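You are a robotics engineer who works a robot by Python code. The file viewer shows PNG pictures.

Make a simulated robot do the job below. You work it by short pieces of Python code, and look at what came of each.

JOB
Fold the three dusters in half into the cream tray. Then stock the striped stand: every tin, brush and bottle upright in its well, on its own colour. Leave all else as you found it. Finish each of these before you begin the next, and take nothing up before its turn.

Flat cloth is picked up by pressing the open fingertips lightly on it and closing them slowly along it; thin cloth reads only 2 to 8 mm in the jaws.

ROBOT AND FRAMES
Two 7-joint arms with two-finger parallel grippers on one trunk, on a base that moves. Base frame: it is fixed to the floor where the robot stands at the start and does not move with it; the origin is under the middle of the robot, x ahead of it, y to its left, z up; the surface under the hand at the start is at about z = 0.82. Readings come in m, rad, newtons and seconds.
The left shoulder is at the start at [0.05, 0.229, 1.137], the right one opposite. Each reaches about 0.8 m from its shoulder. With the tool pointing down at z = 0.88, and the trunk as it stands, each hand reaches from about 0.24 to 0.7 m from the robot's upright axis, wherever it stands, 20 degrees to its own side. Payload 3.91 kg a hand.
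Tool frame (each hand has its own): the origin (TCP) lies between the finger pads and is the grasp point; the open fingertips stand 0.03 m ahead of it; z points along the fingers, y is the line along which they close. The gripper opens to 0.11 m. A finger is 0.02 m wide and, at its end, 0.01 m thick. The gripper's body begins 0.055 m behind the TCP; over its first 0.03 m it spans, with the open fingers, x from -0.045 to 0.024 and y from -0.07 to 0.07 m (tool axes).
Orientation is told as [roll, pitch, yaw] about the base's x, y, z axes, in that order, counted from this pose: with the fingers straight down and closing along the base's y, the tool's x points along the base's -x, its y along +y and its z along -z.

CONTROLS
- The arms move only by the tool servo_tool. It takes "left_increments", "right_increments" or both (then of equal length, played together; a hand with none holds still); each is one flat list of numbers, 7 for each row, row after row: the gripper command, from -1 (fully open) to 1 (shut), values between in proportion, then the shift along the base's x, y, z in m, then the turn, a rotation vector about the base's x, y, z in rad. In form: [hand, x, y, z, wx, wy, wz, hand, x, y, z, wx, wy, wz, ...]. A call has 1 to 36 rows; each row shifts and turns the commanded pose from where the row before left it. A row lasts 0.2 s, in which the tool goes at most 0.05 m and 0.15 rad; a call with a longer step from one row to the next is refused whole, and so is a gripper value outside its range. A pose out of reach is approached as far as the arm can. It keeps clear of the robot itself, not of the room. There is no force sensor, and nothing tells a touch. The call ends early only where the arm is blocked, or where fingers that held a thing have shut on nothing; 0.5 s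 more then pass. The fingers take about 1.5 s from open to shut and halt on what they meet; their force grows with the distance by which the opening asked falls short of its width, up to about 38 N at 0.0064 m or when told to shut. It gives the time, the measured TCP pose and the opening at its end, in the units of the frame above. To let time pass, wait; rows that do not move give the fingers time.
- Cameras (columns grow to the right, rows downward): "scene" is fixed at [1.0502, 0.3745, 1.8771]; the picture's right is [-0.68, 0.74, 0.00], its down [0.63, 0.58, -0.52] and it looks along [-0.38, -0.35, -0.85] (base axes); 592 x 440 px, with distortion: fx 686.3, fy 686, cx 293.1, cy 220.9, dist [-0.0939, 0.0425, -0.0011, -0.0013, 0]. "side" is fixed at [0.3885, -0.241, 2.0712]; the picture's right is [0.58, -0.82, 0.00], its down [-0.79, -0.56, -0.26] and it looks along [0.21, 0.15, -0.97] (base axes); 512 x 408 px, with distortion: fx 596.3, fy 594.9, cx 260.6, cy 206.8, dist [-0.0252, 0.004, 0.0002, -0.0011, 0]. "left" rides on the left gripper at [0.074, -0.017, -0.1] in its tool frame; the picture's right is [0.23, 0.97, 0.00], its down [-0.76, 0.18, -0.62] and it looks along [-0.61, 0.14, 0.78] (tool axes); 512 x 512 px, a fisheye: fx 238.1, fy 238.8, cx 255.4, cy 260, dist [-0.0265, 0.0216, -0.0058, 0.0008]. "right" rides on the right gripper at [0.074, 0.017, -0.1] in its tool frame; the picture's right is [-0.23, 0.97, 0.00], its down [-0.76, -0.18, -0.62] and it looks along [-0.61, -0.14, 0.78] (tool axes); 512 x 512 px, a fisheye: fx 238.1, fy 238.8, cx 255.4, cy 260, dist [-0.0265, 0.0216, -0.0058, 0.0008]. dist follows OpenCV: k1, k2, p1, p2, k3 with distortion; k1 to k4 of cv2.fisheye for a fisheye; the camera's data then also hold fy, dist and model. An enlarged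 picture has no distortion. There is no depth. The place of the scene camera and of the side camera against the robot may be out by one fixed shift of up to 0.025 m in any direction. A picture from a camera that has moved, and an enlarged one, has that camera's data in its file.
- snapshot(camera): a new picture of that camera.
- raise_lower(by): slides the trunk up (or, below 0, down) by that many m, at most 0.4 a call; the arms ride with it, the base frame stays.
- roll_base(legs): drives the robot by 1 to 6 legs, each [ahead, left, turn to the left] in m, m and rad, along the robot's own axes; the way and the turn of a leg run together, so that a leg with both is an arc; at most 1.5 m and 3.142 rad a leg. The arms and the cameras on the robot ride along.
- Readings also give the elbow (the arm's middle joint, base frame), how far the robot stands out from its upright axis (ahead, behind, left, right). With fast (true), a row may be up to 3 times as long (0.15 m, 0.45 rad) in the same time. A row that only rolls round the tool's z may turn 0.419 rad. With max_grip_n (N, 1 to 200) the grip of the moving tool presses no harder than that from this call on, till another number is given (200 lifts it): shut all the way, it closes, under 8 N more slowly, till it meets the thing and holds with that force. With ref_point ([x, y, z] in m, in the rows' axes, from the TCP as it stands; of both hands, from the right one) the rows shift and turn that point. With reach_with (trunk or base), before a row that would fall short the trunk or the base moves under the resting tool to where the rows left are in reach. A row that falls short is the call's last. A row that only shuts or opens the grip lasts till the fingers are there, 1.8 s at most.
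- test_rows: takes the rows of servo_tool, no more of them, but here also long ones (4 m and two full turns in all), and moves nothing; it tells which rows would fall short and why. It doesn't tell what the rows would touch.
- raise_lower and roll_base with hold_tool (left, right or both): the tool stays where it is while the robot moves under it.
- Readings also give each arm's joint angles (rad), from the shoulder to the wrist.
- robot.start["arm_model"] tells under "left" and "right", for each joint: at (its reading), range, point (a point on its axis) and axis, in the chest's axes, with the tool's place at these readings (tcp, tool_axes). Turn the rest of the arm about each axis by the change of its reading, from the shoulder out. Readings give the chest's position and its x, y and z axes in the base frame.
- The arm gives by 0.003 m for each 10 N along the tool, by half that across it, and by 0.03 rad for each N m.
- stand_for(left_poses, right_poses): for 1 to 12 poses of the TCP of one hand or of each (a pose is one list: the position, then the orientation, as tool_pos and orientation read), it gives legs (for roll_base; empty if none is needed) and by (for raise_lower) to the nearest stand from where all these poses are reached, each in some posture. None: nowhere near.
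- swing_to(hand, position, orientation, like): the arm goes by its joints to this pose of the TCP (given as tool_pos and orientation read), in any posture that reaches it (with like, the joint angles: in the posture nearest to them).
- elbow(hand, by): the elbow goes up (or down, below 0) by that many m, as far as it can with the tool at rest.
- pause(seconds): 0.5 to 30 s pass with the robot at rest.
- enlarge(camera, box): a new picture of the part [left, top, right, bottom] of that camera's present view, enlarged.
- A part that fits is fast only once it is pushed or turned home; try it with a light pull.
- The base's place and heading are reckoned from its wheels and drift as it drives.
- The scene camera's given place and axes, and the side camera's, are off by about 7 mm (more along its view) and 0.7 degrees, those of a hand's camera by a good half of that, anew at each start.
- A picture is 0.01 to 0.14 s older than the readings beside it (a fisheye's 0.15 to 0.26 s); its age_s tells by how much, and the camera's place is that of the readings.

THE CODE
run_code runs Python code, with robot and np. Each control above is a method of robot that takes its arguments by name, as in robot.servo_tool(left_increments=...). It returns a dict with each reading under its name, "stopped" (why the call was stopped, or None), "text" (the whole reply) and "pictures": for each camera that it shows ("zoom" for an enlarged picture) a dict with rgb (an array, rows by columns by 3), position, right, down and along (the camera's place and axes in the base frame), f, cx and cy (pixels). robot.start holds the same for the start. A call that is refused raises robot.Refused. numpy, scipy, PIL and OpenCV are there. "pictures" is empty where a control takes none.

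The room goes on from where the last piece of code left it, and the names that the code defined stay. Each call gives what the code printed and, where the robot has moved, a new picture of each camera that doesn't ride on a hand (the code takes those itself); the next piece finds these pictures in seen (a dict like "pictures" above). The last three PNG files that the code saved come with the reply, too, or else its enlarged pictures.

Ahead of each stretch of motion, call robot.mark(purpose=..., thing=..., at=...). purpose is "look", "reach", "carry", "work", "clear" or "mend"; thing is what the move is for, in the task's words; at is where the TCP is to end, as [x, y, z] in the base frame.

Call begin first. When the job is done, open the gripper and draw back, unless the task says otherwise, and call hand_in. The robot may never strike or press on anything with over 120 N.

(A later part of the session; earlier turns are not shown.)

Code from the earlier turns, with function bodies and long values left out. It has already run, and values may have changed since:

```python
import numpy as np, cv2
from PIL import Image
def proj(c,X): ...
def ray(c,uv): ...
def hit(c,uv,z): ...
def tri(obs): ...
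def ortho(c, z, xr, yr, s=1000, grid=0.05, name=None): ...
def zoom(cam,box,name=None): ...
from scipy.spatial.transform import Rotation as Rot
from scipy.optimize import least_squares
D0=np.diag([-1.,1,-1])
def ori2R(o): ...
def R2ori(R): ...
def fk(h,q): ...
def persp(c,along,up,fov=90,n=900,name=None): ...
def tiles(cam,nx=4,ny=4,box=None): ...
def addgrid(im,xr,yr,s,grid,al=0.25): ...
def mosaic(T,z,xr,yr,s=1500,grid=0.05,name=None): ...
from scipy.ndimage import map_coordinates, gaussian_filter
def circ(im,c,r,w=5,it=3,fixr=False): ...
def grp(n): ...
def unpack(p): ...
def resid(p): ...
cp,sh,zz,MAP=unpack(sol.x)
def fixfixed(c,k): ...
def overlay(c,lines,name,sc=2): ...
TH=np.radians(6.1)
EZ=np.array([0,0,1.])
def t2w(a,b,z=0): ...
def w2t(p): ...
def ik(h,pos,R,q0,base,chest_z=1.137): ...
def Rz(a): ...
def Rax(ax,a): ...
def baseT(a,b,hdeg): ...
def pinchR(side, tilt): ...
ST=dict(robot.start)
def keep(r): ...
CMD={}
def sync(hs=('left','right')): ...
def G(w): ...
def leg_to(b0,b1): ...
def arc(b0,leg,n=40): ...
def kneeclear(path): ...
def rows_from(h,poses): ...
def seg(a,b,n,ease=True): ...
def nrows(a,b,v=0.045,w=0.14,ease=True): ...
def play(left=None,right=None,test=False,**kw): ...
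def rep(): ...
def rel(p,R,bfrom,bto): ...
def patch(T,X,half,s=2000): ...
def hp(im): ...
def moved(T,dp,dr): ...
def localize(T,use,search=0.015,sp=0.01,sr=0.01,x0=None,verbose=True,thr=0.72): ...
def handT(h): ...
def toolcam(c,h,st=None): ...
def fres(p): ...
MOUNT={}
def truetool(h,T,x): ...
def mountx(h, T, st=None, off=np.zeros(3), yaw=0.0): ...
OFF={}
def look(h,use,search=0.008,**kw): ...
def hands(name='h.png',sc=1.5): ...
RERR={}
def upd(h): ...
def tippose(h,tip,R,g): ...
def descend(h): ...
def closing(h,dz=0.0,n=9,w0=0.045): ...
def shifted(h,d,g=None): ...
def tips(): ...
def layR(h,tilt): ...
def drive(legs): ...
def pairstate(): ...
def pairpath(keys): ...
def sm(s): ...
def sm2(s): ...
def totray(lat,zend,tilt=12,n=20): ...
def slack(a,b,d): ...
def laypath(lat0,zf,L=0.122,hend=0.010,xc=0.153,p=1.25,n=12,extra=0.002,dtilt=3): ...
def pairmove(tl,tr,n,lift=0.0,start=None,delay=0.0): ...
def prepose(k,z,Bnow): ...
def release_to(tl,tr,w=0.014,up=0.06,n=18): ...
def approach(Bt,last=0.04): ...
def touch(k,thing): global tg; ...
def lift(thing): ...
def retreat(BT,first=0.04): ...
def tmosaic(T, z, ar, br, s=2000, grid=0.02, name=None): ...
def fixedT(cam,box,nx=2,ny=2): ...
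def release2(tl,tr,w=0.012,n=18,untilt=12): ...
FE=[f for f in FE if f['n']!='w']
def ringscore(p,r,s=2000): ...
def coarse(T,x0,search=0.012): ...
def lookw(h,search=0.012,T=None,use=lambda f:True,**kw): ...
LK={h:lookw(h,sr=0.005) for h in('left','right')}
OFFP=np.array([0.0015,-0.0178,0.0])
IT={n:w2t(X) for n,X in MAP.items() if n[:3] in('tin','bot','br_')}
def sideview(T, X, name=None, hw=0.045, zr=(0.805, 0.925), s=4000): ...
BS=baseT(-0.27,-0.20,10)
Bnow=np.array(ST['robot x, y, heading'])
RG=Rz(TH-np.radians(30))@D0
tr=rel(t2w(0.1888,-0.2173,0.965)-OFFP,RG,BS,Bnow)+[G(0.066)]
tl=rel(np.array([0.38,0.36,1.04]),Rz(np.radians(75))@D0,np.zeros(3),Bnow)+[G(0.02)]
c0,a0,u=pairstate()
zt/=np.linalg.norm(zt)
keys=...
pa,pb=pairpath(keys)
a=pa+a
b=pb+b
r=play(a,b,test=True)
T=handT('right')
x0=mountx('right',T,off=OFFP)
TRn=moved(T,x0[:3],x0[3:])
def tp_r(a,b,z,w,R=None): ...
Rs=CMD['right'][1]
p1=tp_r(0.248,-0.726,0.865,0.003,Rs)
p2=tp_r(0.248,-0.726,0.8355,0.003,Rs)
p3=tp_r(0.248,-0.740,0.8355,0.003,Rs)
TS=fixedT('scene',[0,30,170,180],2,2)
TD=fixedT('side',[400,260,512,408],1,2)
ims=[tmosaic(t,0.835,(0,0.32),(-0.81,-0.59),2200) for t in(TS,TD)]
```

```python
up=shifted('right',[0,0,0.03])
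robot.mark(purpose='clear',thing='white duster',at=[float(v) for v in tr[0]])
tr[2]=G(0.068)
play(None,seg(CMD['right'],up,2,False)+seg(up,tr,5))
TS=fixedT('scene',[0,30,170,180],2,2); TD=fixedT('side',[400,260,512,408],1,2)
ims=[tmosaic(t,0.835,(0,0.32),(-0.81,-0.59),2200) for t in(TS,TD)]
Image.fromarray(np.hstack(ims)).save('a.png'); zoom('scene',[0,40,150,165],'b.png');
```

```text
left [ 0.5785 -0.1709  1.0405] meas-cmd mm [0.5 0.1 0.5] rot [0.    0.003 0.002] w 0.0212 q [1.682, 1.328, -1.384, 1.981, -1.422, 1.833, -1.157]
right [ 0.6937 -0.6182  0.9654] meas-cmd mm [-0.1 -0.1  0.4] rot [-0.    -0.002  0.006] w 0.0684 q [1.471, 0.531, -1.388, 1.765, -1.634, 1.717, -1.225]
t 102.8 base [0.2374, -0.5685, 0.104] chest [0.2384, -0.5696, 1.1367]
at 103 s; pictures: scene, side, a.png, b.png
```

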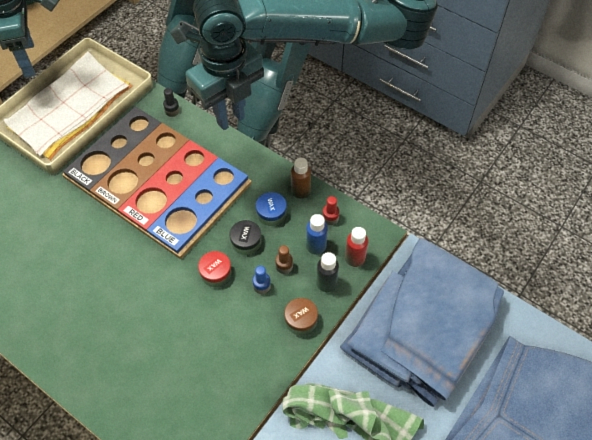

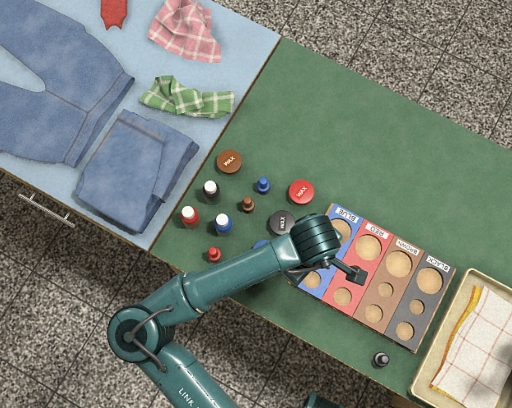

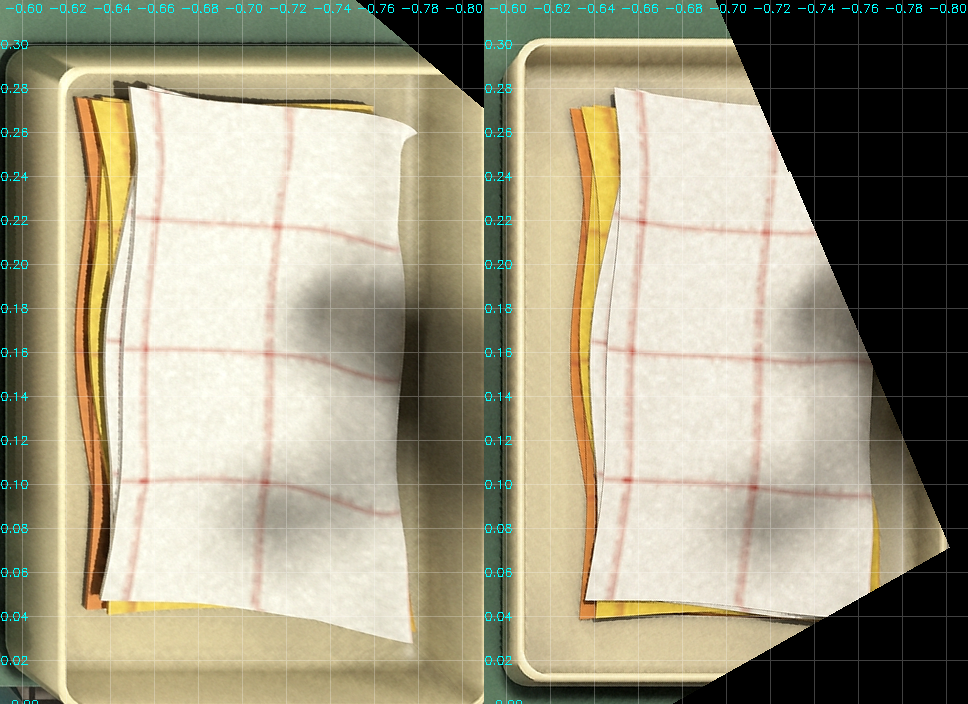

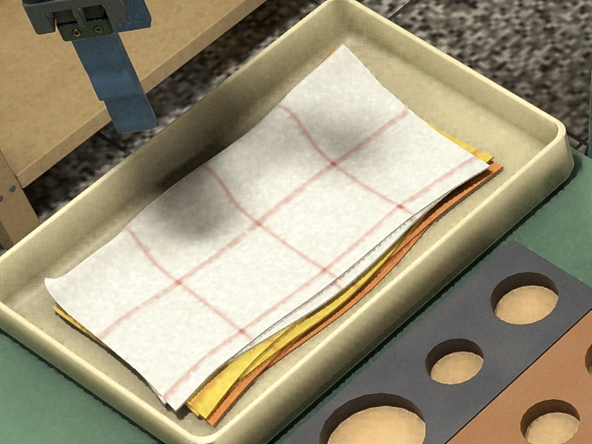

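```python
legs=approach(BS,0.0)
robot.mark(purpose='reach',thing='black tin',at=[float(v) for v in MAP['tin_black']+[0,0,0.017]])
drive(legs)
FE=[f for f in FE if 'r' in f]
for n,X in MAP.items():
    if n[:3]=='tin': FE.append(dict(n=n,X=X,r=0.0266))
    if n[:3]=='bot': FE.append(dict(n=n,X=X,r=0.0117))
LK['right']=lookw('right',search=0.02,sr=0.006)
ims=[tmosaic(LK['right'][0],z,(0.0,0.32),(-0.42,0.0),1600,0.02) for z in(0.852,)]
Image.fromarray(np.hstack(ims)).save('a.png'); hands()
```

```text
[[0.04906913903642323, 0.4601545834160312, 0.17699800957108708]] clear 0.06685928443920786 0.09781887453376278
left [0.4747 0.3287 1.0402] meas-cmd mm [0. 0. 0.] rot [0. 0. 0.] w 0.0212 q [1.682, 1.328, -1.384, 1.981, -1.422, 1.833, -1.157]
right [ 0.6612 -0.0938  0.9651] meas-cmd mm [0. 0. 0.] rot [0. 0. 0.] w 0.0684 q [1.471, 0.531, -1.388, 1.763, -1.632, 1.717, -1.227]
t 107.5 base [0.2016, -0.119, 0.276] chest [0.2042, -0.1199, 1.1366]
base table [-0.267 -0.193] 9.7
n 14 med err mm 0.14 dp mm [  2.7 -12.4  -0.1] dr mrad [ 2.7 -3.  -6. ] sd [0.7 0.4 0.3 1.1 3.2 0.9]
right true-told mm [  3.4 -12.2   0.3] rot mrad [ 2.  -2.7 -7.5] tip [ 0.1952 -0.2296  0.9354]
at 107 s; pictures: scene, side, a.png, h.png
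```

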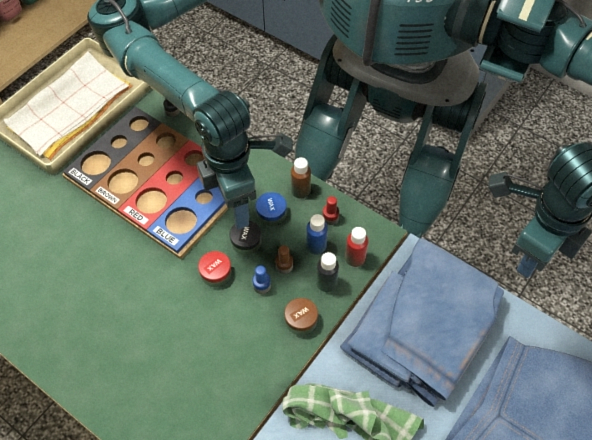

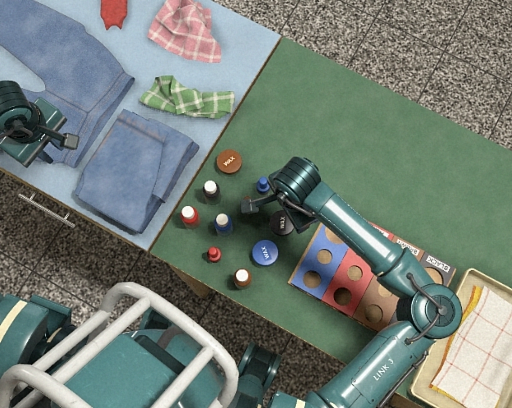

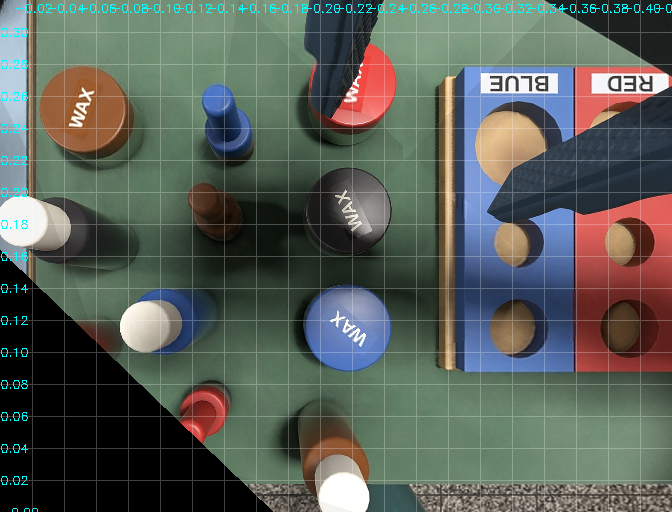

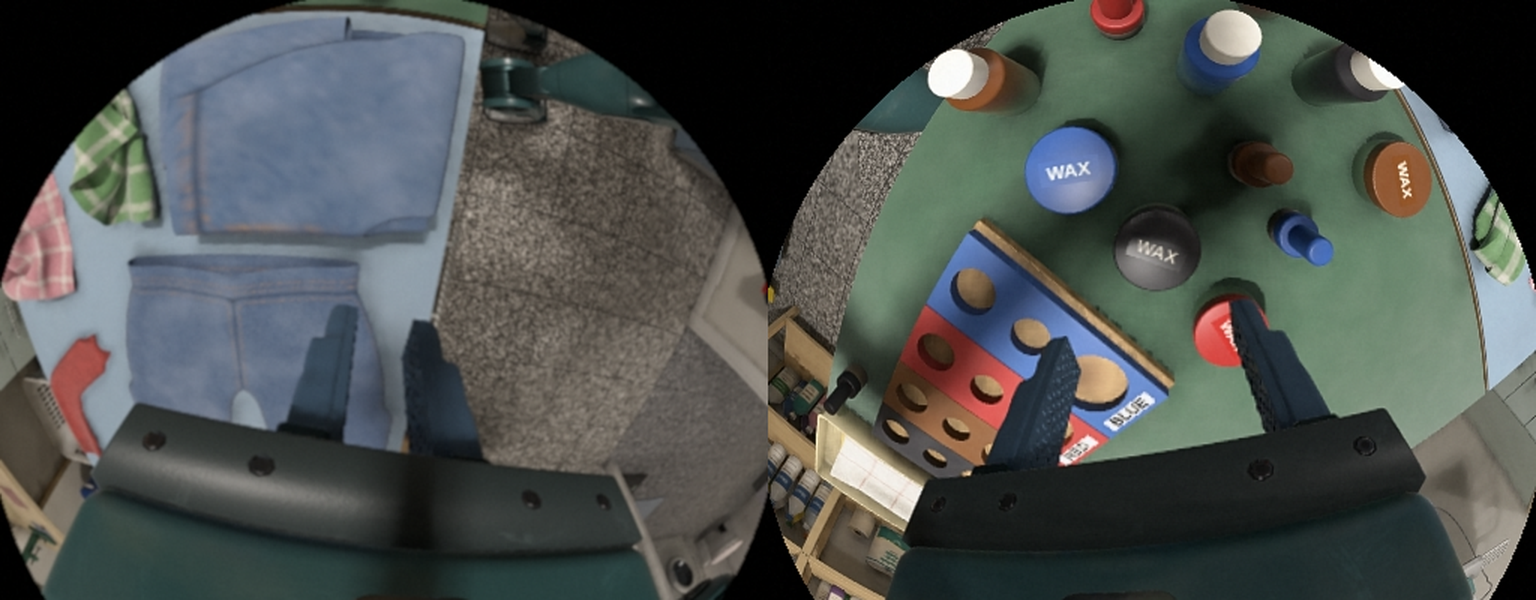

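```python
upd('right'); RERR['right']=Rot.from_rotvec([0.0,-0.003,-0.007]).as_matrix()
SPEC={'tin':dict(top=0.852,tip=0.8378,w=0.068,d=0.053,well='wt_',rel=0.062),
      'br':dict(top=0.883,tip=0.8565,w=0.034,d=0.017,well='wr_',rel=0.028),
      'bot':dict(top=0.9083,tip=0.861,w=0.049,d=0.035,well='wb_',rel=0.044)}
WORD={'tin':'tin','br':'brush','bot':'bottle'}
def nameof(n): k,c=n.split('_'); return c+' '+WORD[k]
def pose_at(X,z,g): return tippose('right',np.r_[X[:2],z],RG,g)
def grasp(n):
    sp=SPEC[n.split('_')[0]]; X=MAP[n]; g=CMD['right'][2]
    p1=pose_at(X,sp['top']+0.012,g); p2=pose_at(X,sp['tip'],g)
    path=[]
    if CMD['right'][0][2]>p1[0][2]+0.005: path+=seg(CMD['right'],p1,nrows(CMD['right'],p1,0.03,ease=False),False)
    else: p1=CMD['right']
    path+=seg(p1,p2,max(2,nrows(p1,p2,0.018)))+[[p2[0],p2[1],g],[p2[0],p2[1],1.0]]
    robot.mark(purpose='reach',thing=nameof(n),at=[float(v) for v in p2[0]])
    play(None,path,max_grip_n=12)
grasp('tin_black')
LK['right']=lookw('right',search=0.006,sr=0.006,use=lambda f:f['n']!='tin_black')
def cylover(c,cen,rz,name,sc=2):
    L=[]
    for r_,z,col in rz: L.append(([[cen[0]+r_*np.cos(t),cen[1]+r_*np.sin(t),z] for t in np.linspace(0,2*np.pi,90)],col))
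    return overlay(c,L,name,sc)
def handzoom(box,Tloc):
    z=robot.enlarge(camera='right',box=box)['pictures']['zoom']
    for a in('position','right','down','along'): z[a]=Tloc[0][a]
    return z
z=handzoom([185,165,325,305],LK['right'][0])
cylover(z,MAP['tin_black'],[(0.0266,0.852,(255,0,255)),(0.0262,0.8212,(255,255,0))],'a.png'); hands()
```

```text
left [0.4747 0.3287 1.0403] meas-cmd mm [0.  0.  0.1] rot [0. 0. 0.] w 0.0212 q [1.682, 1.328, -1.384, 1.981, -1.422, 1.833, -1.157]
right [ 0.6534 -0.0821  0.8677] meas-cmd mm [-0.2  0.   0.2] rot [-0.002 -0.002  0.002] w 0.054 q [1.316, 0.496, -1.499, 1.728, -1.799, 1.559, -1.236]
t 110.6 base [0.2016, -0.1188, 0.276] chest [0.2042, -0.1199, 1.1366]
n 4 med err mm 0.12 dp mm [  2.2 -11.7   0. ] dr mrad [-0.4 -1.6 -3.4] sd [1.  0.6 1.3 4.5 5.9 3.7]
right true-told mm [  2.6 -11.7   0.4] rot mrad [ 0.5 -2.  -4.8] tip [ 0.1877 -0.2167  0.8381]
at 111 s; pictures: scene, side, a.png, h.png
```

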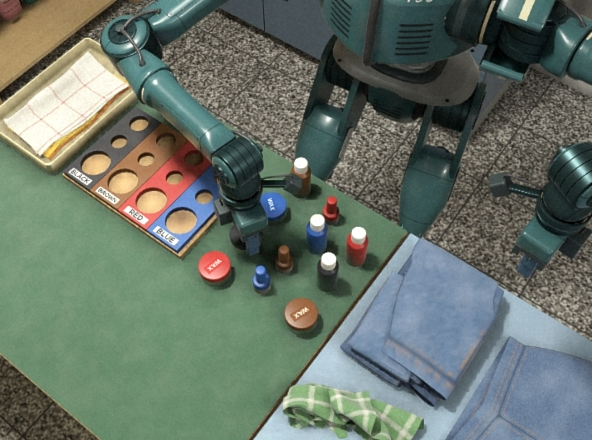

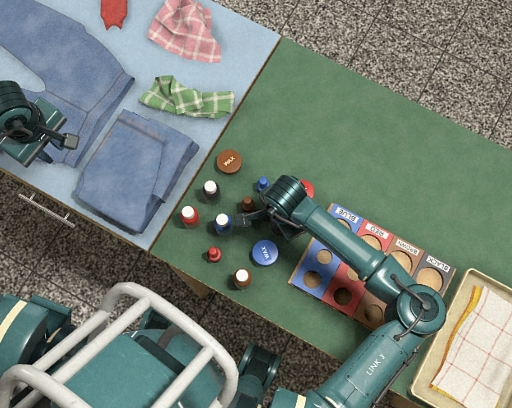

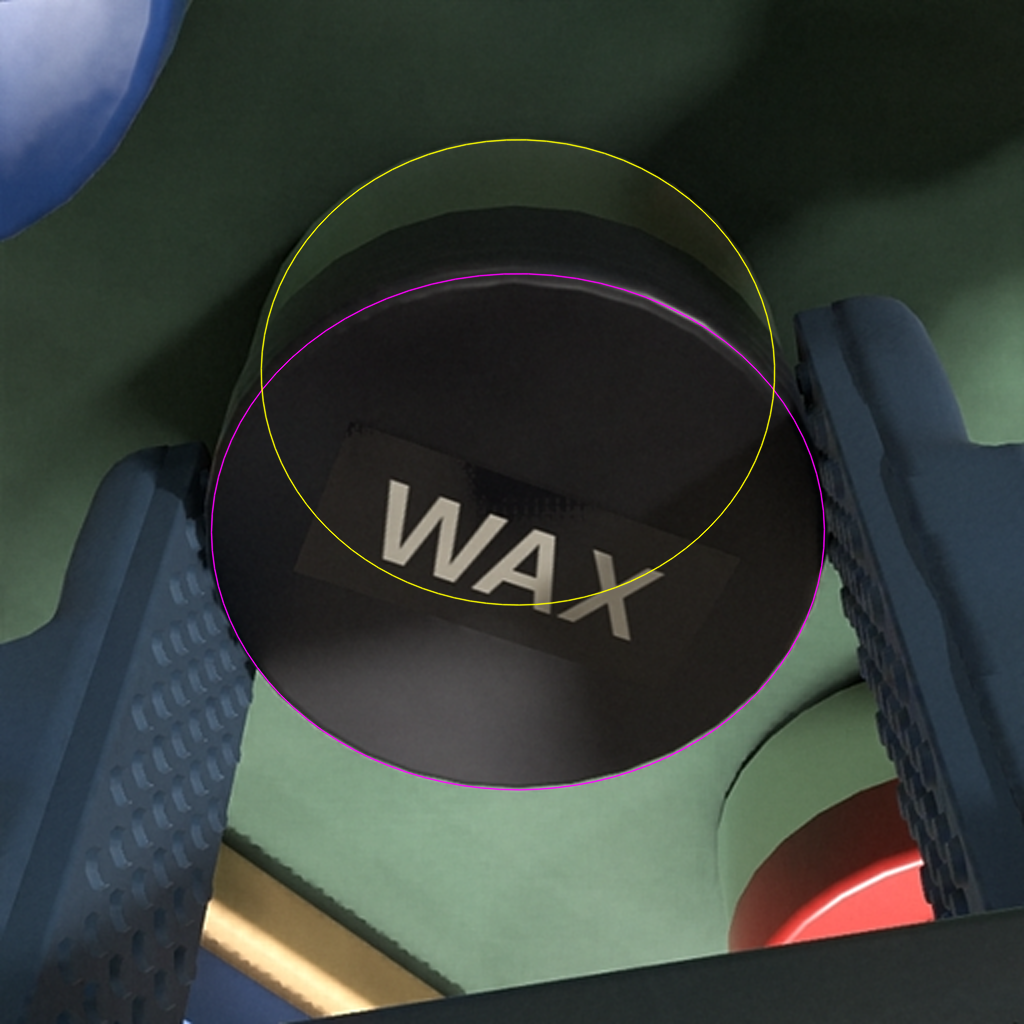

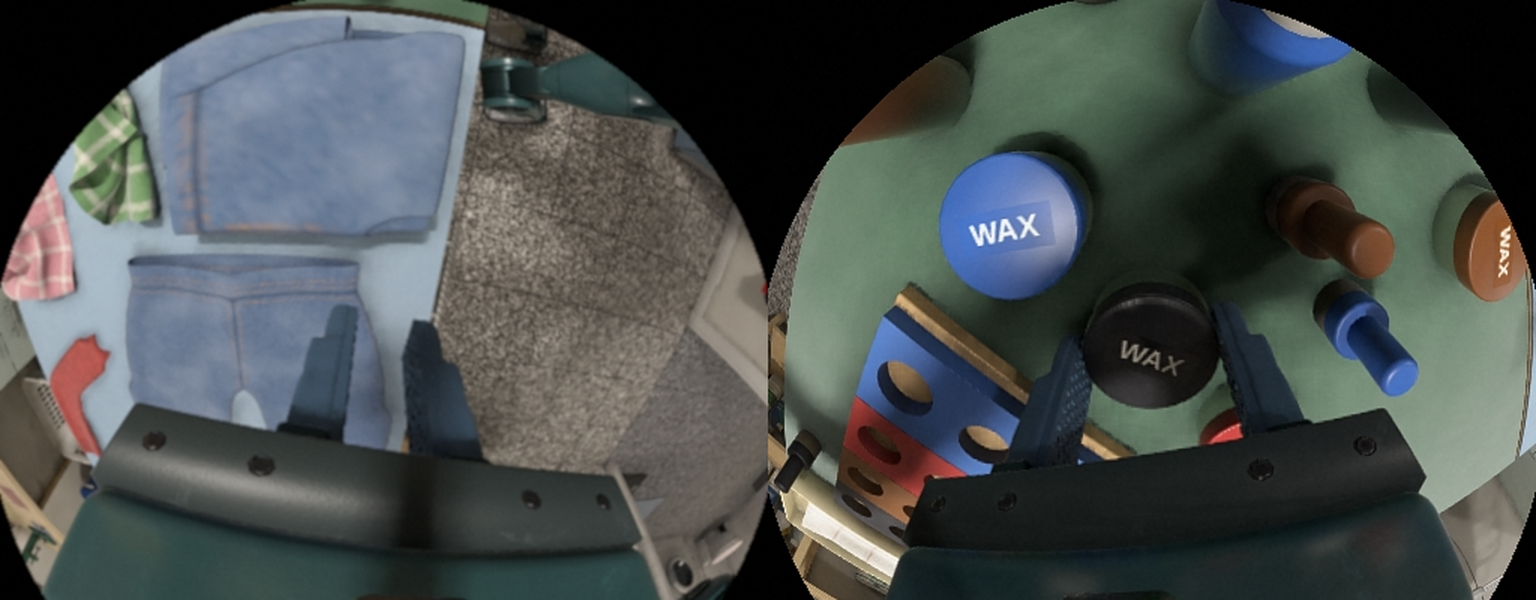

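```python
POS={n:MAP[n][:2].copy() for n in IT}; ZB={n:0.8212 for n in IT}
SHAPE={'tin':[(0.027,0,0.031)],'br':[(0.0147,0,0.029),(0.0087,0.029,0.062)],'bot':[(0.0177,0,0.066),(0.012,0.066,0.087)]}
def handpts(w,held=None,btool=None):
    P_=[]
    for sy in(-1,1):
        for z,t in((0.03,0.01),(0.02,0.01),(0.012,0.016),(0.0,0.018),(-0.02,0.02),(-0.05,0.022)):
            for x in(-0.011,0,0.011):
                for y in(w/2,w/2+t): P_.append([x,sy*y,z])
    for x in np.linspace(-0.045,0.024,5):
        for y in np.linspace(-0.07,0.07,9): P_.append([x,y,-0.055])
    P_.append([0.09,0.017,-0.085])
    if held:
        for r_,z0,z1 in SHAPE[held.split('_')[0]]:
            for t in np.linspace(0,2*np.pi,16,endpoint=False):
                for z in(z0,z1): P_.append([btool[0]+r_*np.cos(t),btool[1]+r_*np.sin(t),btool[2]-z])
    return np.array(P_)
def clearance(path,skip,held=None,btool=None,w=None):
    best=(9,None,None); pp=[CMD['right']]+list(path)
    for i in range(len(pp)-1):
        for s in(0.33,0.66,1):
            p=pp[i][0]+(pp[i+1][0]-pp[i][0])*s+OFF['right']; R=pp[i+1][1]
            X=p+handpts(w or (1-pp[i+1][2])*0.055,held,btool)@R.T
            for n in POS:
                if n==skip: continue
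                for r_,z0,z1 in SHAPE[n.split('_')[0]]:
                    dr=np.maximum(np.linalg.norm(X[:,:2]-POS[n],axis=1)-r_,0); dz=np.maximum(np.maximum(X[:,2]-ZB[n]-z1,ZB[n]+z0-X[:,2]),0)
                    d=np.hypot(dr,dz).min()
                    if d<best[0]: best=(round(float(d),4),n,i)
    return best
def smooth(pts,rc=0.04,vmax=0.045,acc=0.014,vend=0.004):
    pts=[np.array(p,float) for p in pts]; D=[pts[0]]
    for i in range(1,len(pts)-1):
        a,b,c=pts[i-1],pts[i],pts[i+1]; la,lc=np.linalg.norm(a-b),np.linalg.norm(c-b)
        if la<1e-6 or lc<1e-6: continue
        p0=b+(a-b)/la*min(rc,la*0.5); p2=b+(c-b)/lc*min(rc*1.5,lc*0.5)
        for t in np.linspace(0,1,15): D.append((1-t)**2*p0+2*t*(1-t)*b+t*t*p2)
    D.append(pts[-1]); D=np.array(D); S=np.r_[0,np.cumsum(np.linalg.norm(np.diff(D,axis=0),axis=1))]
    s=np.linspace(0,S[-1],600); v=np.minimum(vmax,np.minimum(np.sqrt(0.008**2+2*acc*s),np.sqrt(vend**2+2*0.6*acc*(S[-1]-s))))
    t=np.r_[0,np.cumsum(np.diff(s)/((v[1:]+v[:-1])/2))]; n=int(np.ceil(t[-1])); ss=np.interp(np.arange(1,n+1)/n*t[-1],t,s)
    return [np.array([np.interp(x,S,D[:,k]) for k in range(3)]) for x in ss]
def mountcam(z):
    z=dict(z); z['position']=MOUNT['right'][0]; z['right'],z['down'],z['along']=MOUNT['right'][1].T; return z
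def arcfit(c,arcs,c0,w=0.002):
    f=gaussian_filter(np.log(c['rgb'].astype(float)+20),(1,1,0)); c0=np.array(c0,float)
    for it in range(3):
        E=[]
        for k,(r_,z,a0,a1) in enumerate(arcs):
            ang=np.radians(np.linspace(a0,a1,40)); rr=r_+np.arange(-w,w,0.00005)
            X=np.stack([c0[0]+np.cos(ang)[:,None]*rr,c0[1]+np.sin(ang)[:,None]*rr,np.full((40,len(rr)),z)],-1); uv=proj(c,X)
            s=np.stack([map_coordinates(f[...,j],[uv[...,1],uv[...,0]],order=1,mode='nearest') for j in range(3)],-1)
            g=np.linalg.norm(np.gradient(s,axis=1),axis=-1); i=g.argmax(1); E.append(X[np.arange(40),i,:2])
        res=lambda p:np.concatenate([(np.linalg.norm(e-p,axis=1)-a[0])/0.00015 for e,a in zip(E,arcs)])
        r=least_squares(res,c0,loss='soft_l1',x_scale=0.001); r=least_squares(res,r.x,loss='cauchy',x_scale=0.001); c0=r.x; w=max(0.0007,w*0.6)
    return c0,[(round(float(np.median(x))*0.15,2),round(float(np.mean(np.abs(x)<2)),2)) for x in r.fun.reshape(len(arcs),-1)]
HELD={}
def inhand(n,name=None):
    k=n.split('_')[0]; zt=HELD['ztop']; zb=HELD['zbot']
    z=mountcam(robot.enlarge(camera='right',box=[190,160,320,300] if k!='bot' else [185,170,335,330])['pictures']['zoom'])
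    arcs={'tin':[(0.0264,zt,125,215)],'bot':[(0.0117,zt,0,360)],'br':[(0.0146,zb-0.026,-75,100)]}[k]
    c,q=arcfit(z,arcs,HELD['c']); HELD['c']=c; print('in hand mm',(c*1000).round(2),q)
    rz={'tin':[(0.0264,zt),(0.0262,zb)],'bot':[(0.0117,zt),(0.0175,zb)],'br':[(0.0078,zt),(0.0146,zb-0.026),(0.014,zb)]}[k]
    if name: cylover(z,c,[(a,b,(255,0,255)) for a,b in rz],name,1)
    return z
def held_init(n):
    T,p,R=LK['right']; k=n.split('_')[0]
    HELD.clear(); HELD.update(n=n,ztop=p[2]-SPEC[k]['top'],zbot=p[2]-0.8212,c=(R.T@(MAP[n]-p))[:2]*[1,0],up=R.T@EZ)
    print('from map mm',((R.T@(MAP[n]-p))[:2]*1000).round(2))
def btool():
    u=HELD['up']; top=np.r_[HELD['c'],HELD['ztop']]; return top-u*(HELD['zbot']-HELD['ztop'])
def carry(n,zc,hover=0.852):
    k,col=n.split('_'); W=MAP[SPEC[k]['well']+col]; b=btool(); R=CMD['right'][1]; Rt=RERR['right']@R
    end=np.r_[W[:2],hover]-Rt@b-OFF['right']; p0=CMD['right'][0]; dz=zc-0.8212
    pts=[p0,p0+[0,0,dz],np.r_[end[:2],p0[2]+dz],end]
    path=[[p,R,1.0] for p in smooth(pts,rc=0.03)]
    print('rows',len(path),'clear',clearance(path,n,n,b,SPEC[k]['d']))
    return path,end
held_init('tin_black'); inhand('tin_black')
FE=[f for f in FE if f['n']!='tin_black']
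path,end=carry('tin_black',0.878)
robot.mark(purpose='carry',thing='black tin',at=[float(v) for v in end-[0,0,0.019]])
play(None,path)
def athover(n,name='a.png'):
    k,col=n.split('_'); wn=SPEC[k]['well']+col; W=MAP[wn]
    LK['right']=lookw('right',search=0.008,sr=0.005,use=lambda f:f['n']!=wn); T,p,R=LK['right']
    inhand(n); B_=p+R@btool(); e=B_-W
    print('bottom - well mm',(e*1000).round(2),'tilt mrad',((R@HELD['up'])[:2]*1000).round(1))
    z=handzoom([185,135,325,285],T); r_={'tin':(0.0262,0.0281),'bot':(0.0175,0.0188),'br':(0.014,0.0159)}[k]
    L=[([[c[0]+rr*np.cos(t),c[1]+rr*np.sin(t),c[2]] for t in np.linspace(0,2*np.pi,90)],col_) for c,rr,col_ in((B_,r_[0],(255,0,255)),(W,r_[1],(255,255,0)))]
    z['rgb']=(255*(z['rgb']/255.)**0.7).astype(np.uint8); overlay(z,L,name,1.6)
    return e
e=athover('tin_black'); hands()
```

```text
from map mm [-1.22 -0.07]
in hand mm [-0.96 -0.07] [(0.01, 1.0)]
rows 12 clear (0.0205, 'tin_blue', 0)
left [0.4747 0.3286 1.0404] meas-cmd mm [ 0.  -0.1  0.2] rot [0. 0. 0.] w 0.0212 q [1.682, 1.328, -1.384, 1.981, -1.422, 1.833, -1.157]
right [ 0.7309 -0.4017  0.8984] meas-cmd mm [ 0.4 -0.8 -0.1] rot [ 0.001 -0.     0.002] w 0.054 q [1.278, 1.285, -1.367, 1.724, -1.66, 1.508, -2.028]
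t 113.4 base [0.2016, -0.1188, 0.276] chest [0.2042, -0.12, 1.1366]
n 6 med err mm 0.1 dp mm [ -1.6 -12.9   1. ] dr mrad [-2.3 -0.  -4. ] sd [0.8 0.8 0.5 4.6 4.8 3.1]
right true-told mm [ -1.4 -13.1   1.4] rot mrad [-0.8  0.4 -5.2] tip [ 0.2266 -0.5437  0.8698]
in hand mm [-0.89  0.07] [(-0.0, 1.0)]
bottom - well mm [-4.59 -1.55  7.95] tilt mrad [ 4.4 -1.8]
at 113 s; pictures: scene, side, a.png, h.png
```

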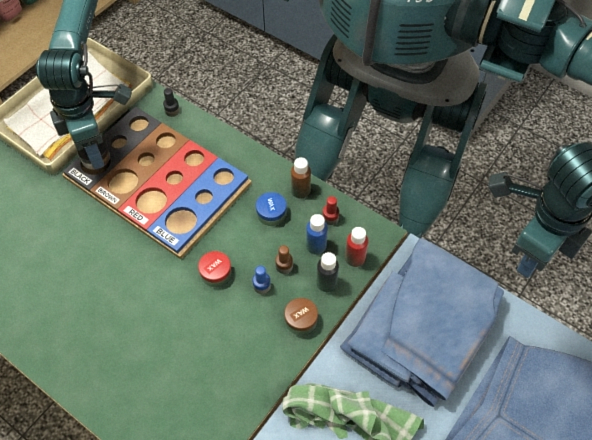

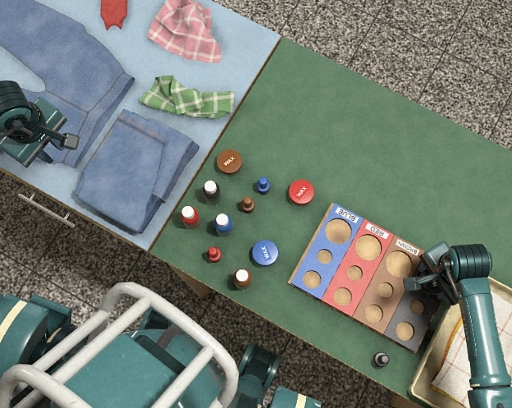

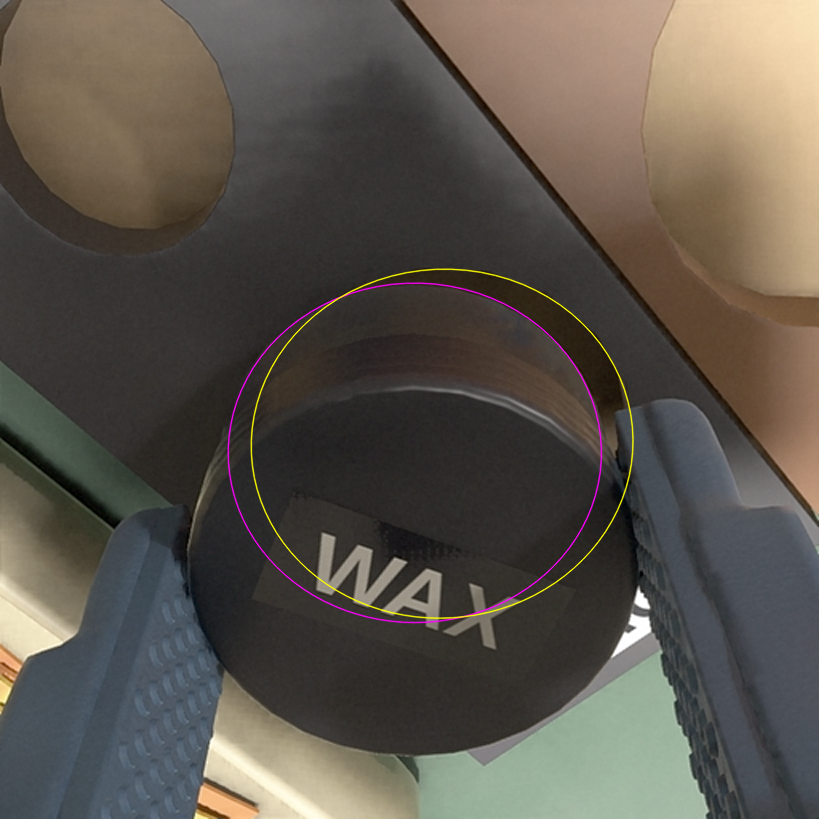

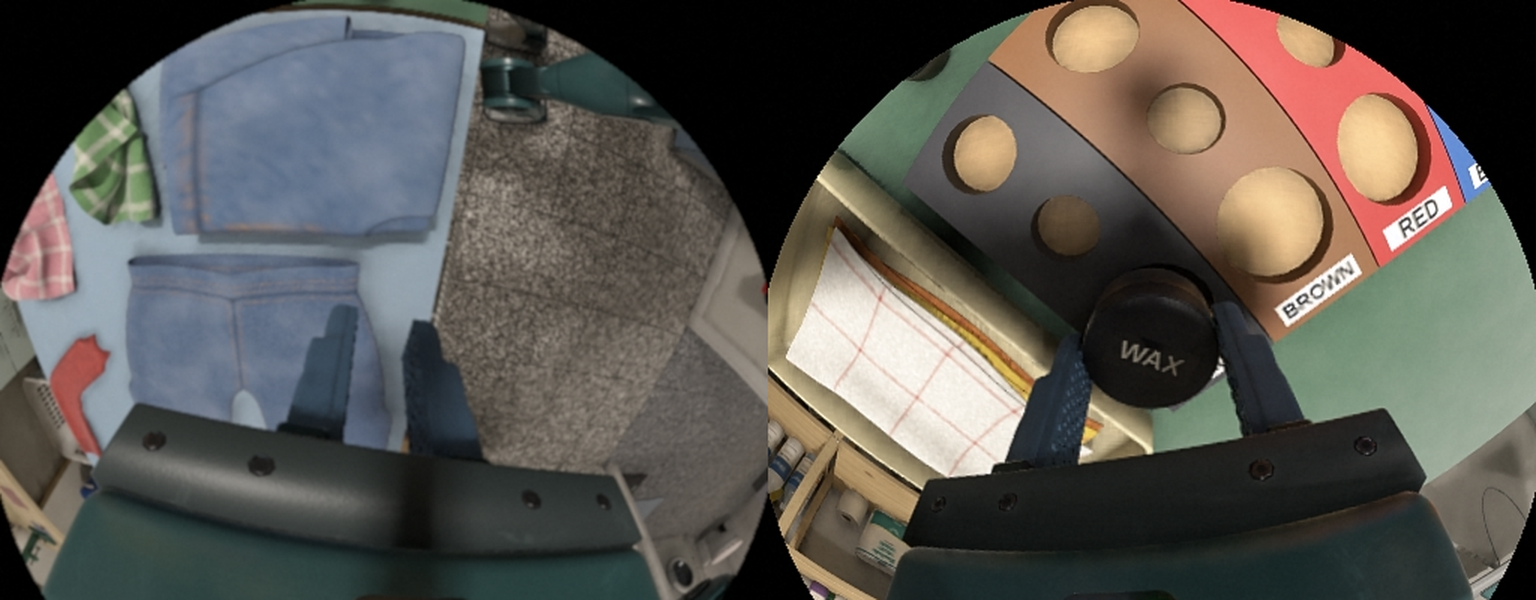

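```python
def centre(n,e,h=0.0025):
    tgt=np.array(ST['right_tool_pos'])-e+[0,0,h]; a=CMD['right']; R=a[1]
    mid=np.r_[tgt[:2],(a[0][2]+tgt[2])/2]
    play(None,[[mid,R,1.0],[tgt,R,1.0]])
centre('tin_black',e)
e=athover('tin_black')
```

```text
left [0.4747 0.3286 1.0404] meas-cmd mm [ 0.  -0.1  0.2] rot [0. 0. 0.] w 0.0212 q [1.682, 1.328, -1.384, 1.981, -1.422, 1.833, -1.157]
right [ 0.7355 -0.4     0.8932] meas-cmd mm [0.  0.1 0.3] rot [0.002 0.001 0.   ] w 0.054 q [1.271, 1.267, -1.37, 1.702, -1.667, 1.499, -2.032]
t 114.0 base [0.2016, -0.1188, 0.276] chest [0.2042, -0.12, 1.1366]
n 5 med err mm 0.08 dp mm [ -0.6 -13.3   0.4] dr mrad [-1.6  0.8 -3.6] sd [0.8 0.8 0.5 4.5 4.8 3.2]
right true-told mm [ -0.6 -13.4   0.6] rot mrad [-0.4  0.3 -3.6] tip [ 0.2321 -0.5428  0.8638]
in hand mm [-0.89  0.1 ] [(0.02, 0.95)]
bottom - well mm [ 0.81 -0.08  1.97] tilt mrad [ 5.2 -2.6]
at 114 s; pictures: scene, side, a.png
```

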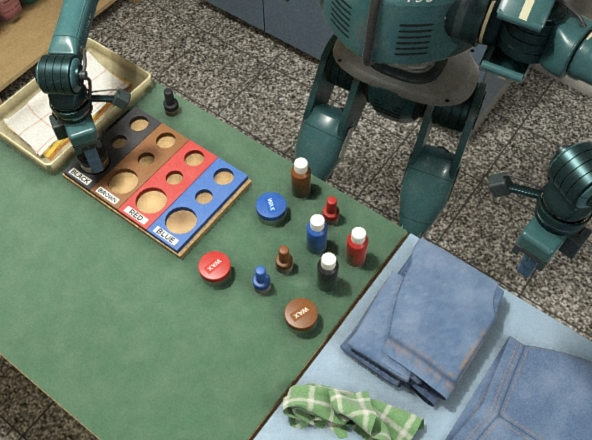

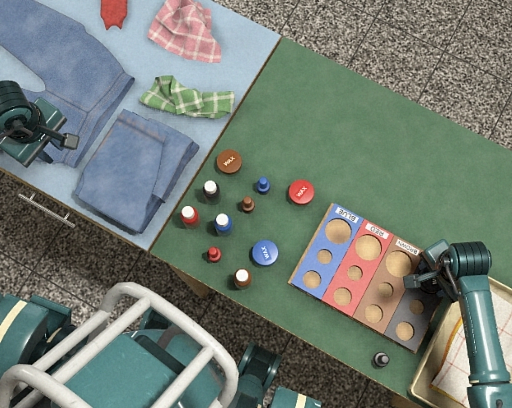

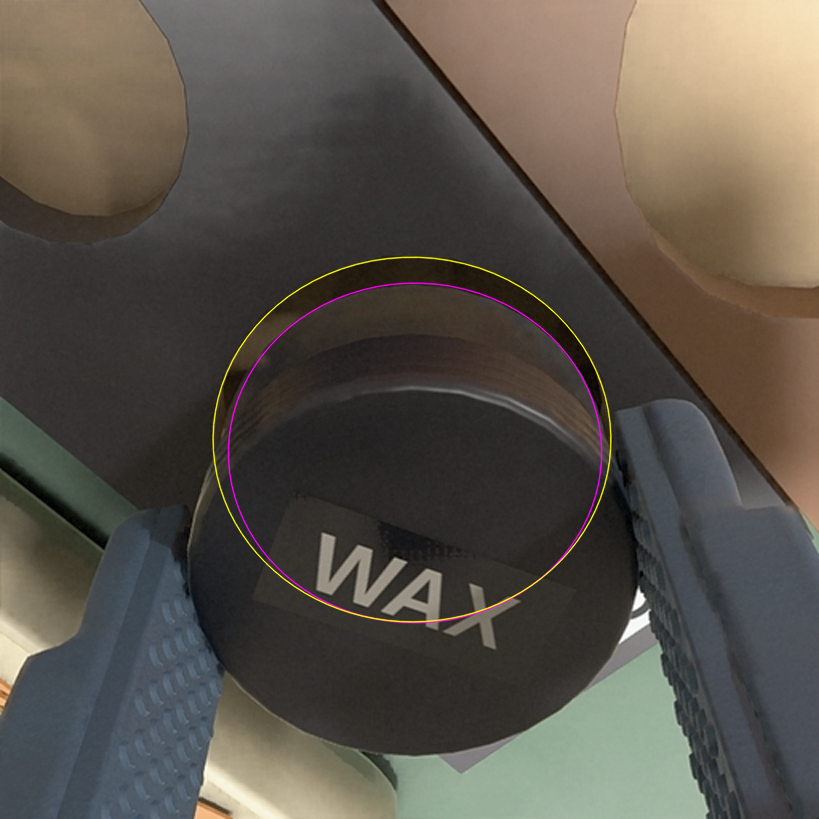

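```python
def lower(n,e,depth=0.0122,k=1.0):
    a=CMD['right']; R=a[1]; tgt=np.array(ST['right_tool_pos'])-e*[k,k,1]-[0,0,depth]; z0=a[0][2]
    path=[[np.r_[tgt[:2],z0+(tgt[2]-z0)*s],R,1.0] for s in(0.08,0.35,0.7,1.0)]
    play(None,path); lag=ST['right_tool_pos'][2]-tgt[2]; c0=HELD['c'].copy(); inhand(n,'b.png'); slip=np.linalg.norm(HELD['c']-c0)
    print('lag mm',round(lag*1000,1),'slip mm',round(slip*1000,2)); return lag<0.002 and slip<0.001
ok=lower('tin_black',e,k=0.65); print(ok)
zoom('scene',[50,100,170,200],'a.png');
```

```text
left [0.4747 0.3286 1.0404] meas-cmd mm [ 0.  -0.1  0.2] rot [0. 0. 0.] w 0.0212 q [1.682, 1.328, -1.384, 1.981, -1.422, 1.833, -1.157]
right [ 0.7351 -0.4001  0.88  ] meas-cmd mm [ 0.1 -0.1  1. ] rot [0.002 0.001 0.   ] w 0.054 q [1.244, 1.262, -1.379, 1.695, -1.681, 1.464, -2.033]
t 115.1 base [0.2016, -0.1188, 0.276] chest [0.2041, -0.1199, 1.1366]
in hand mm [-0.89  0.1 ] [(0.03, 0.97)]
lag mm 1.0 slip mm 0.0
True
at 115 s; pictures: scene, side, b.png, a.png
```

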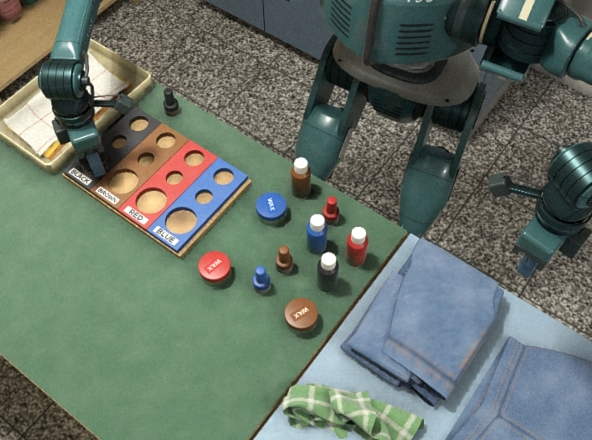

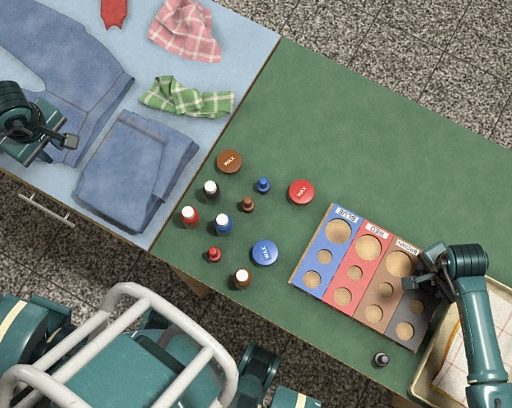

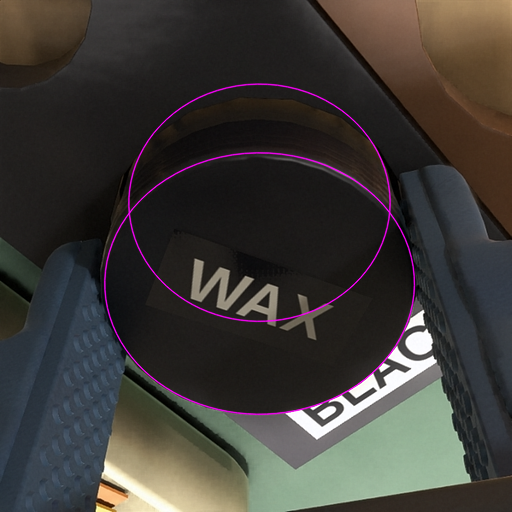

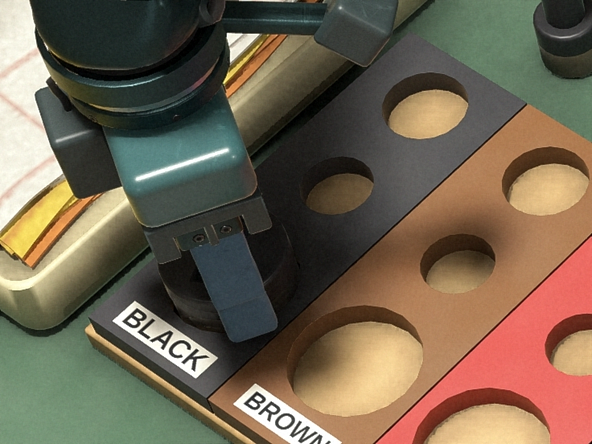

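```python
SAMP=[((0.195,-0.2296),(3.4,-12.2,0.3)),((0.188,-0.217),(2.6,-11.7,0.4)),((0.227,-0.544),(-1.4,-13.1,1.4)),((0.232,-0.543),(-0.6,-13.4,0.6))]
def offat(X):
    x=w2t(X)[:2]; A=np.array([s[0] for s in SAMP])-x; Y=np.array([s[1] for s in SAMP])
    w=np.exp(-(A**2).sum(1)/(2*0.15**2))+0.02; M=np.c_[np.ones(len(A)),A]
    return np.linalg.solve(M.T@(M*w[:,None])+np.diag([0,0.002,0.002]),M.T@(Y*w[:,None]))[0]/1000
def addsamp():
    T,p,R=LK['right']; o=p-np.array(ST['right_tool_pos']); SAMP.append((tuple(w2t(p)[:2]),tuple(o*1000))); return o
def placed(n):
    k,col=n.split('_'); wn=SPEC[k]['well']+col; POS[n]=MAP[wn][:2].copy(); ZB[n]=0.8335
    global FE; FE=[f for f in FE if f['n'] not in(n,wn)]
def release_next(n,nxt,ztip,hov=0.022):
    k=n.split('_')[0]; k2=nxt.split('_')[0]; R=CMD['right'][1]; p0=CMD['right'][0]; g0=G(SPEC[k]['rel']); g1=G(SPEC[k2]['w'])
    placed(n); zt=p0[2]+OFF['right'][2]-0.03
    OFF['right']=offat(MAP[nxt]); end=pose_at(MAP[nxt],SPEC[k2]['top']+hov,g1); zc=max(ztip+0.03-OFF['right'][2],end[0][2])
    pts=smooth([p0,np.r_[p0[:2],zc],np.r_[end[0][:2],zc],end[0]],rc=0.025)
    top=0.8335+SHAPE[k][-1][2]; path=[[p0,R,g0]]; j=0
    for p in pts:
        if j or p[2]-0.03>top+0.004: j+=1
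        path.append([p,R,g0+(g1-g0)*min(1,max(0,j-1)/3)])
    sv=OFF['right']; OFF['right']=offat(p0); c1=clearance(path[:len(path)//2],n); OFF['right']=sv; c2=clearance(path,n)
    print('rows',len(path),'clear',c1,c2)
    assert c1[0]>0.003
    robot.mark(purpose='clear',thing=nameof(n),at=[float(v) for v in path[3][0]])
    robot.mark(purpose='reach',thing=nameof(nxt),at=[float(v) for v in end[0]]) if False else None
    return path
def go(path,n,nxt):
    # let go under its own mark, then reach for the next thing
    play(None,path[:1]); robot.mark(purpose='reach',thing=nameof(nxt),at=[float(v) for v in path[-1][0]]); play(None,path[1:])
def rep():
    h='right'; p=np.array(ST[h+'_tool_pos']); print('  R',p,'meas-cmd',((p-CMD[h][0])*1000).round(1),'w',ST[h+'_grip_width'],'t',ST['time_s'])
def pick(n):
    LK['right']=lookw('right',search=0.008,sr=0.005); OFF['right']=addsamp()
    grasp(n)
    p=np.array(ST['right_tool_pos'])+OFF['right']; R=RERR['right']@ori2R(ST['right_orientation']); LK['right']=(None,p,R)
    held_init(n); inhand(n,'b.png')
    global FE; FE=[f for f in FE if f['n']!=n]
    return abs(ST['right_grip_width']-SPEC[n.split('_')[0]]['d'])<0.004
def bring(n,zc,hover=0.8495):
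    k,col=n.split('_'); W=MAP[SPEC[k]['well']+col]; o0=OFF['right']; OFF['right']=offat(W)
    path,end=carry(n,zc,hover); OFF['right']=o0; c=clearance(path[:len(path)//2],n,n,btool(),SPEC[k]['d']); print('first half',c); OFF['right']=offat(W)
    assert c[0]>0.005
    robot.mark(purpose='carry',thing=nameof(n),at=[float(v) for v in end-[0,0,0.016]])
    play(None,path); e=athover(n); addsamp(); return e
RERR['right']=Rot.from_rotvec([0.0,-0.001,-0.005]).as_matrix()
OFF['right']=offat(MAP['wt_black'])
path=release_next('tin_black','tin_brown',0.905); go(path,'tin_black','tin_brown')
if pick('tin_brown'): e=bring('tin_brown',0.903)
hands()
```

```text
rows 17 clear (0.0656, 'tin_red', 7) (0.0218, 'br_blue', 12)
  R [ 0.7349 -0.4     0.8787] meas-cmd [-0.1 -0.  -0.3] w 0.0619 t 115.7
  R [0.6978 0.0894 0.9041] meas-cmd [-0.7  0.2  0.2] w 0.068 t 119.3
n 6 med err mm 0.14 dp mm [  3.1 -14.1   2. ] dr mrad [-1.3 -0.5 -5. ] sd [0.6 0.4 0.6 1.6 3.4 1.7]
right true-told mm [  3.7 -14.3   2.3] rot mrad [-0.1 -0.5 -6. ] tip [ 0.2508 -0.0536  0.8764]
  R [0.6992 0.0922 0.8656] meas-cmd [0.  0.2 0.1] w 0.0536 t 121.5
from map mm [-0.11 -0.11]
in hand mm [-2.57 -0.29] [(0.02, 1.0)]
rows 16 clear (0.0103, 'tin_black', 15)
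first half (0.0197, 'br_blue', 4)
  R [ 0.7249 -0.3293  0.895 ] meas-cmd [-0.2 -1.  -0.3] w 0.0536 t 125.1
n 7 med err mm 0.13 dp mm [ -0.5 -12.6   0.6] dr mrad [-1.5 -0.9 -3.6] sd [0.8 0.8 0.4 4.1 4.6 2.3]
right true-told mm [  0.1 -12.8   1. ] rot mrad [-1.7 -0.1 -3.9] tip [ 0.2299 -0.4708  0.866 ]
in hand mm [-2.48 -0.13] [(0.03, 0.93)]
bottom - well mm [-0.13 -0.45  4.29] tilt mrad [-3. -2.]
at 125 s; pictures: scene, side, b.png, a.png, h.png
```

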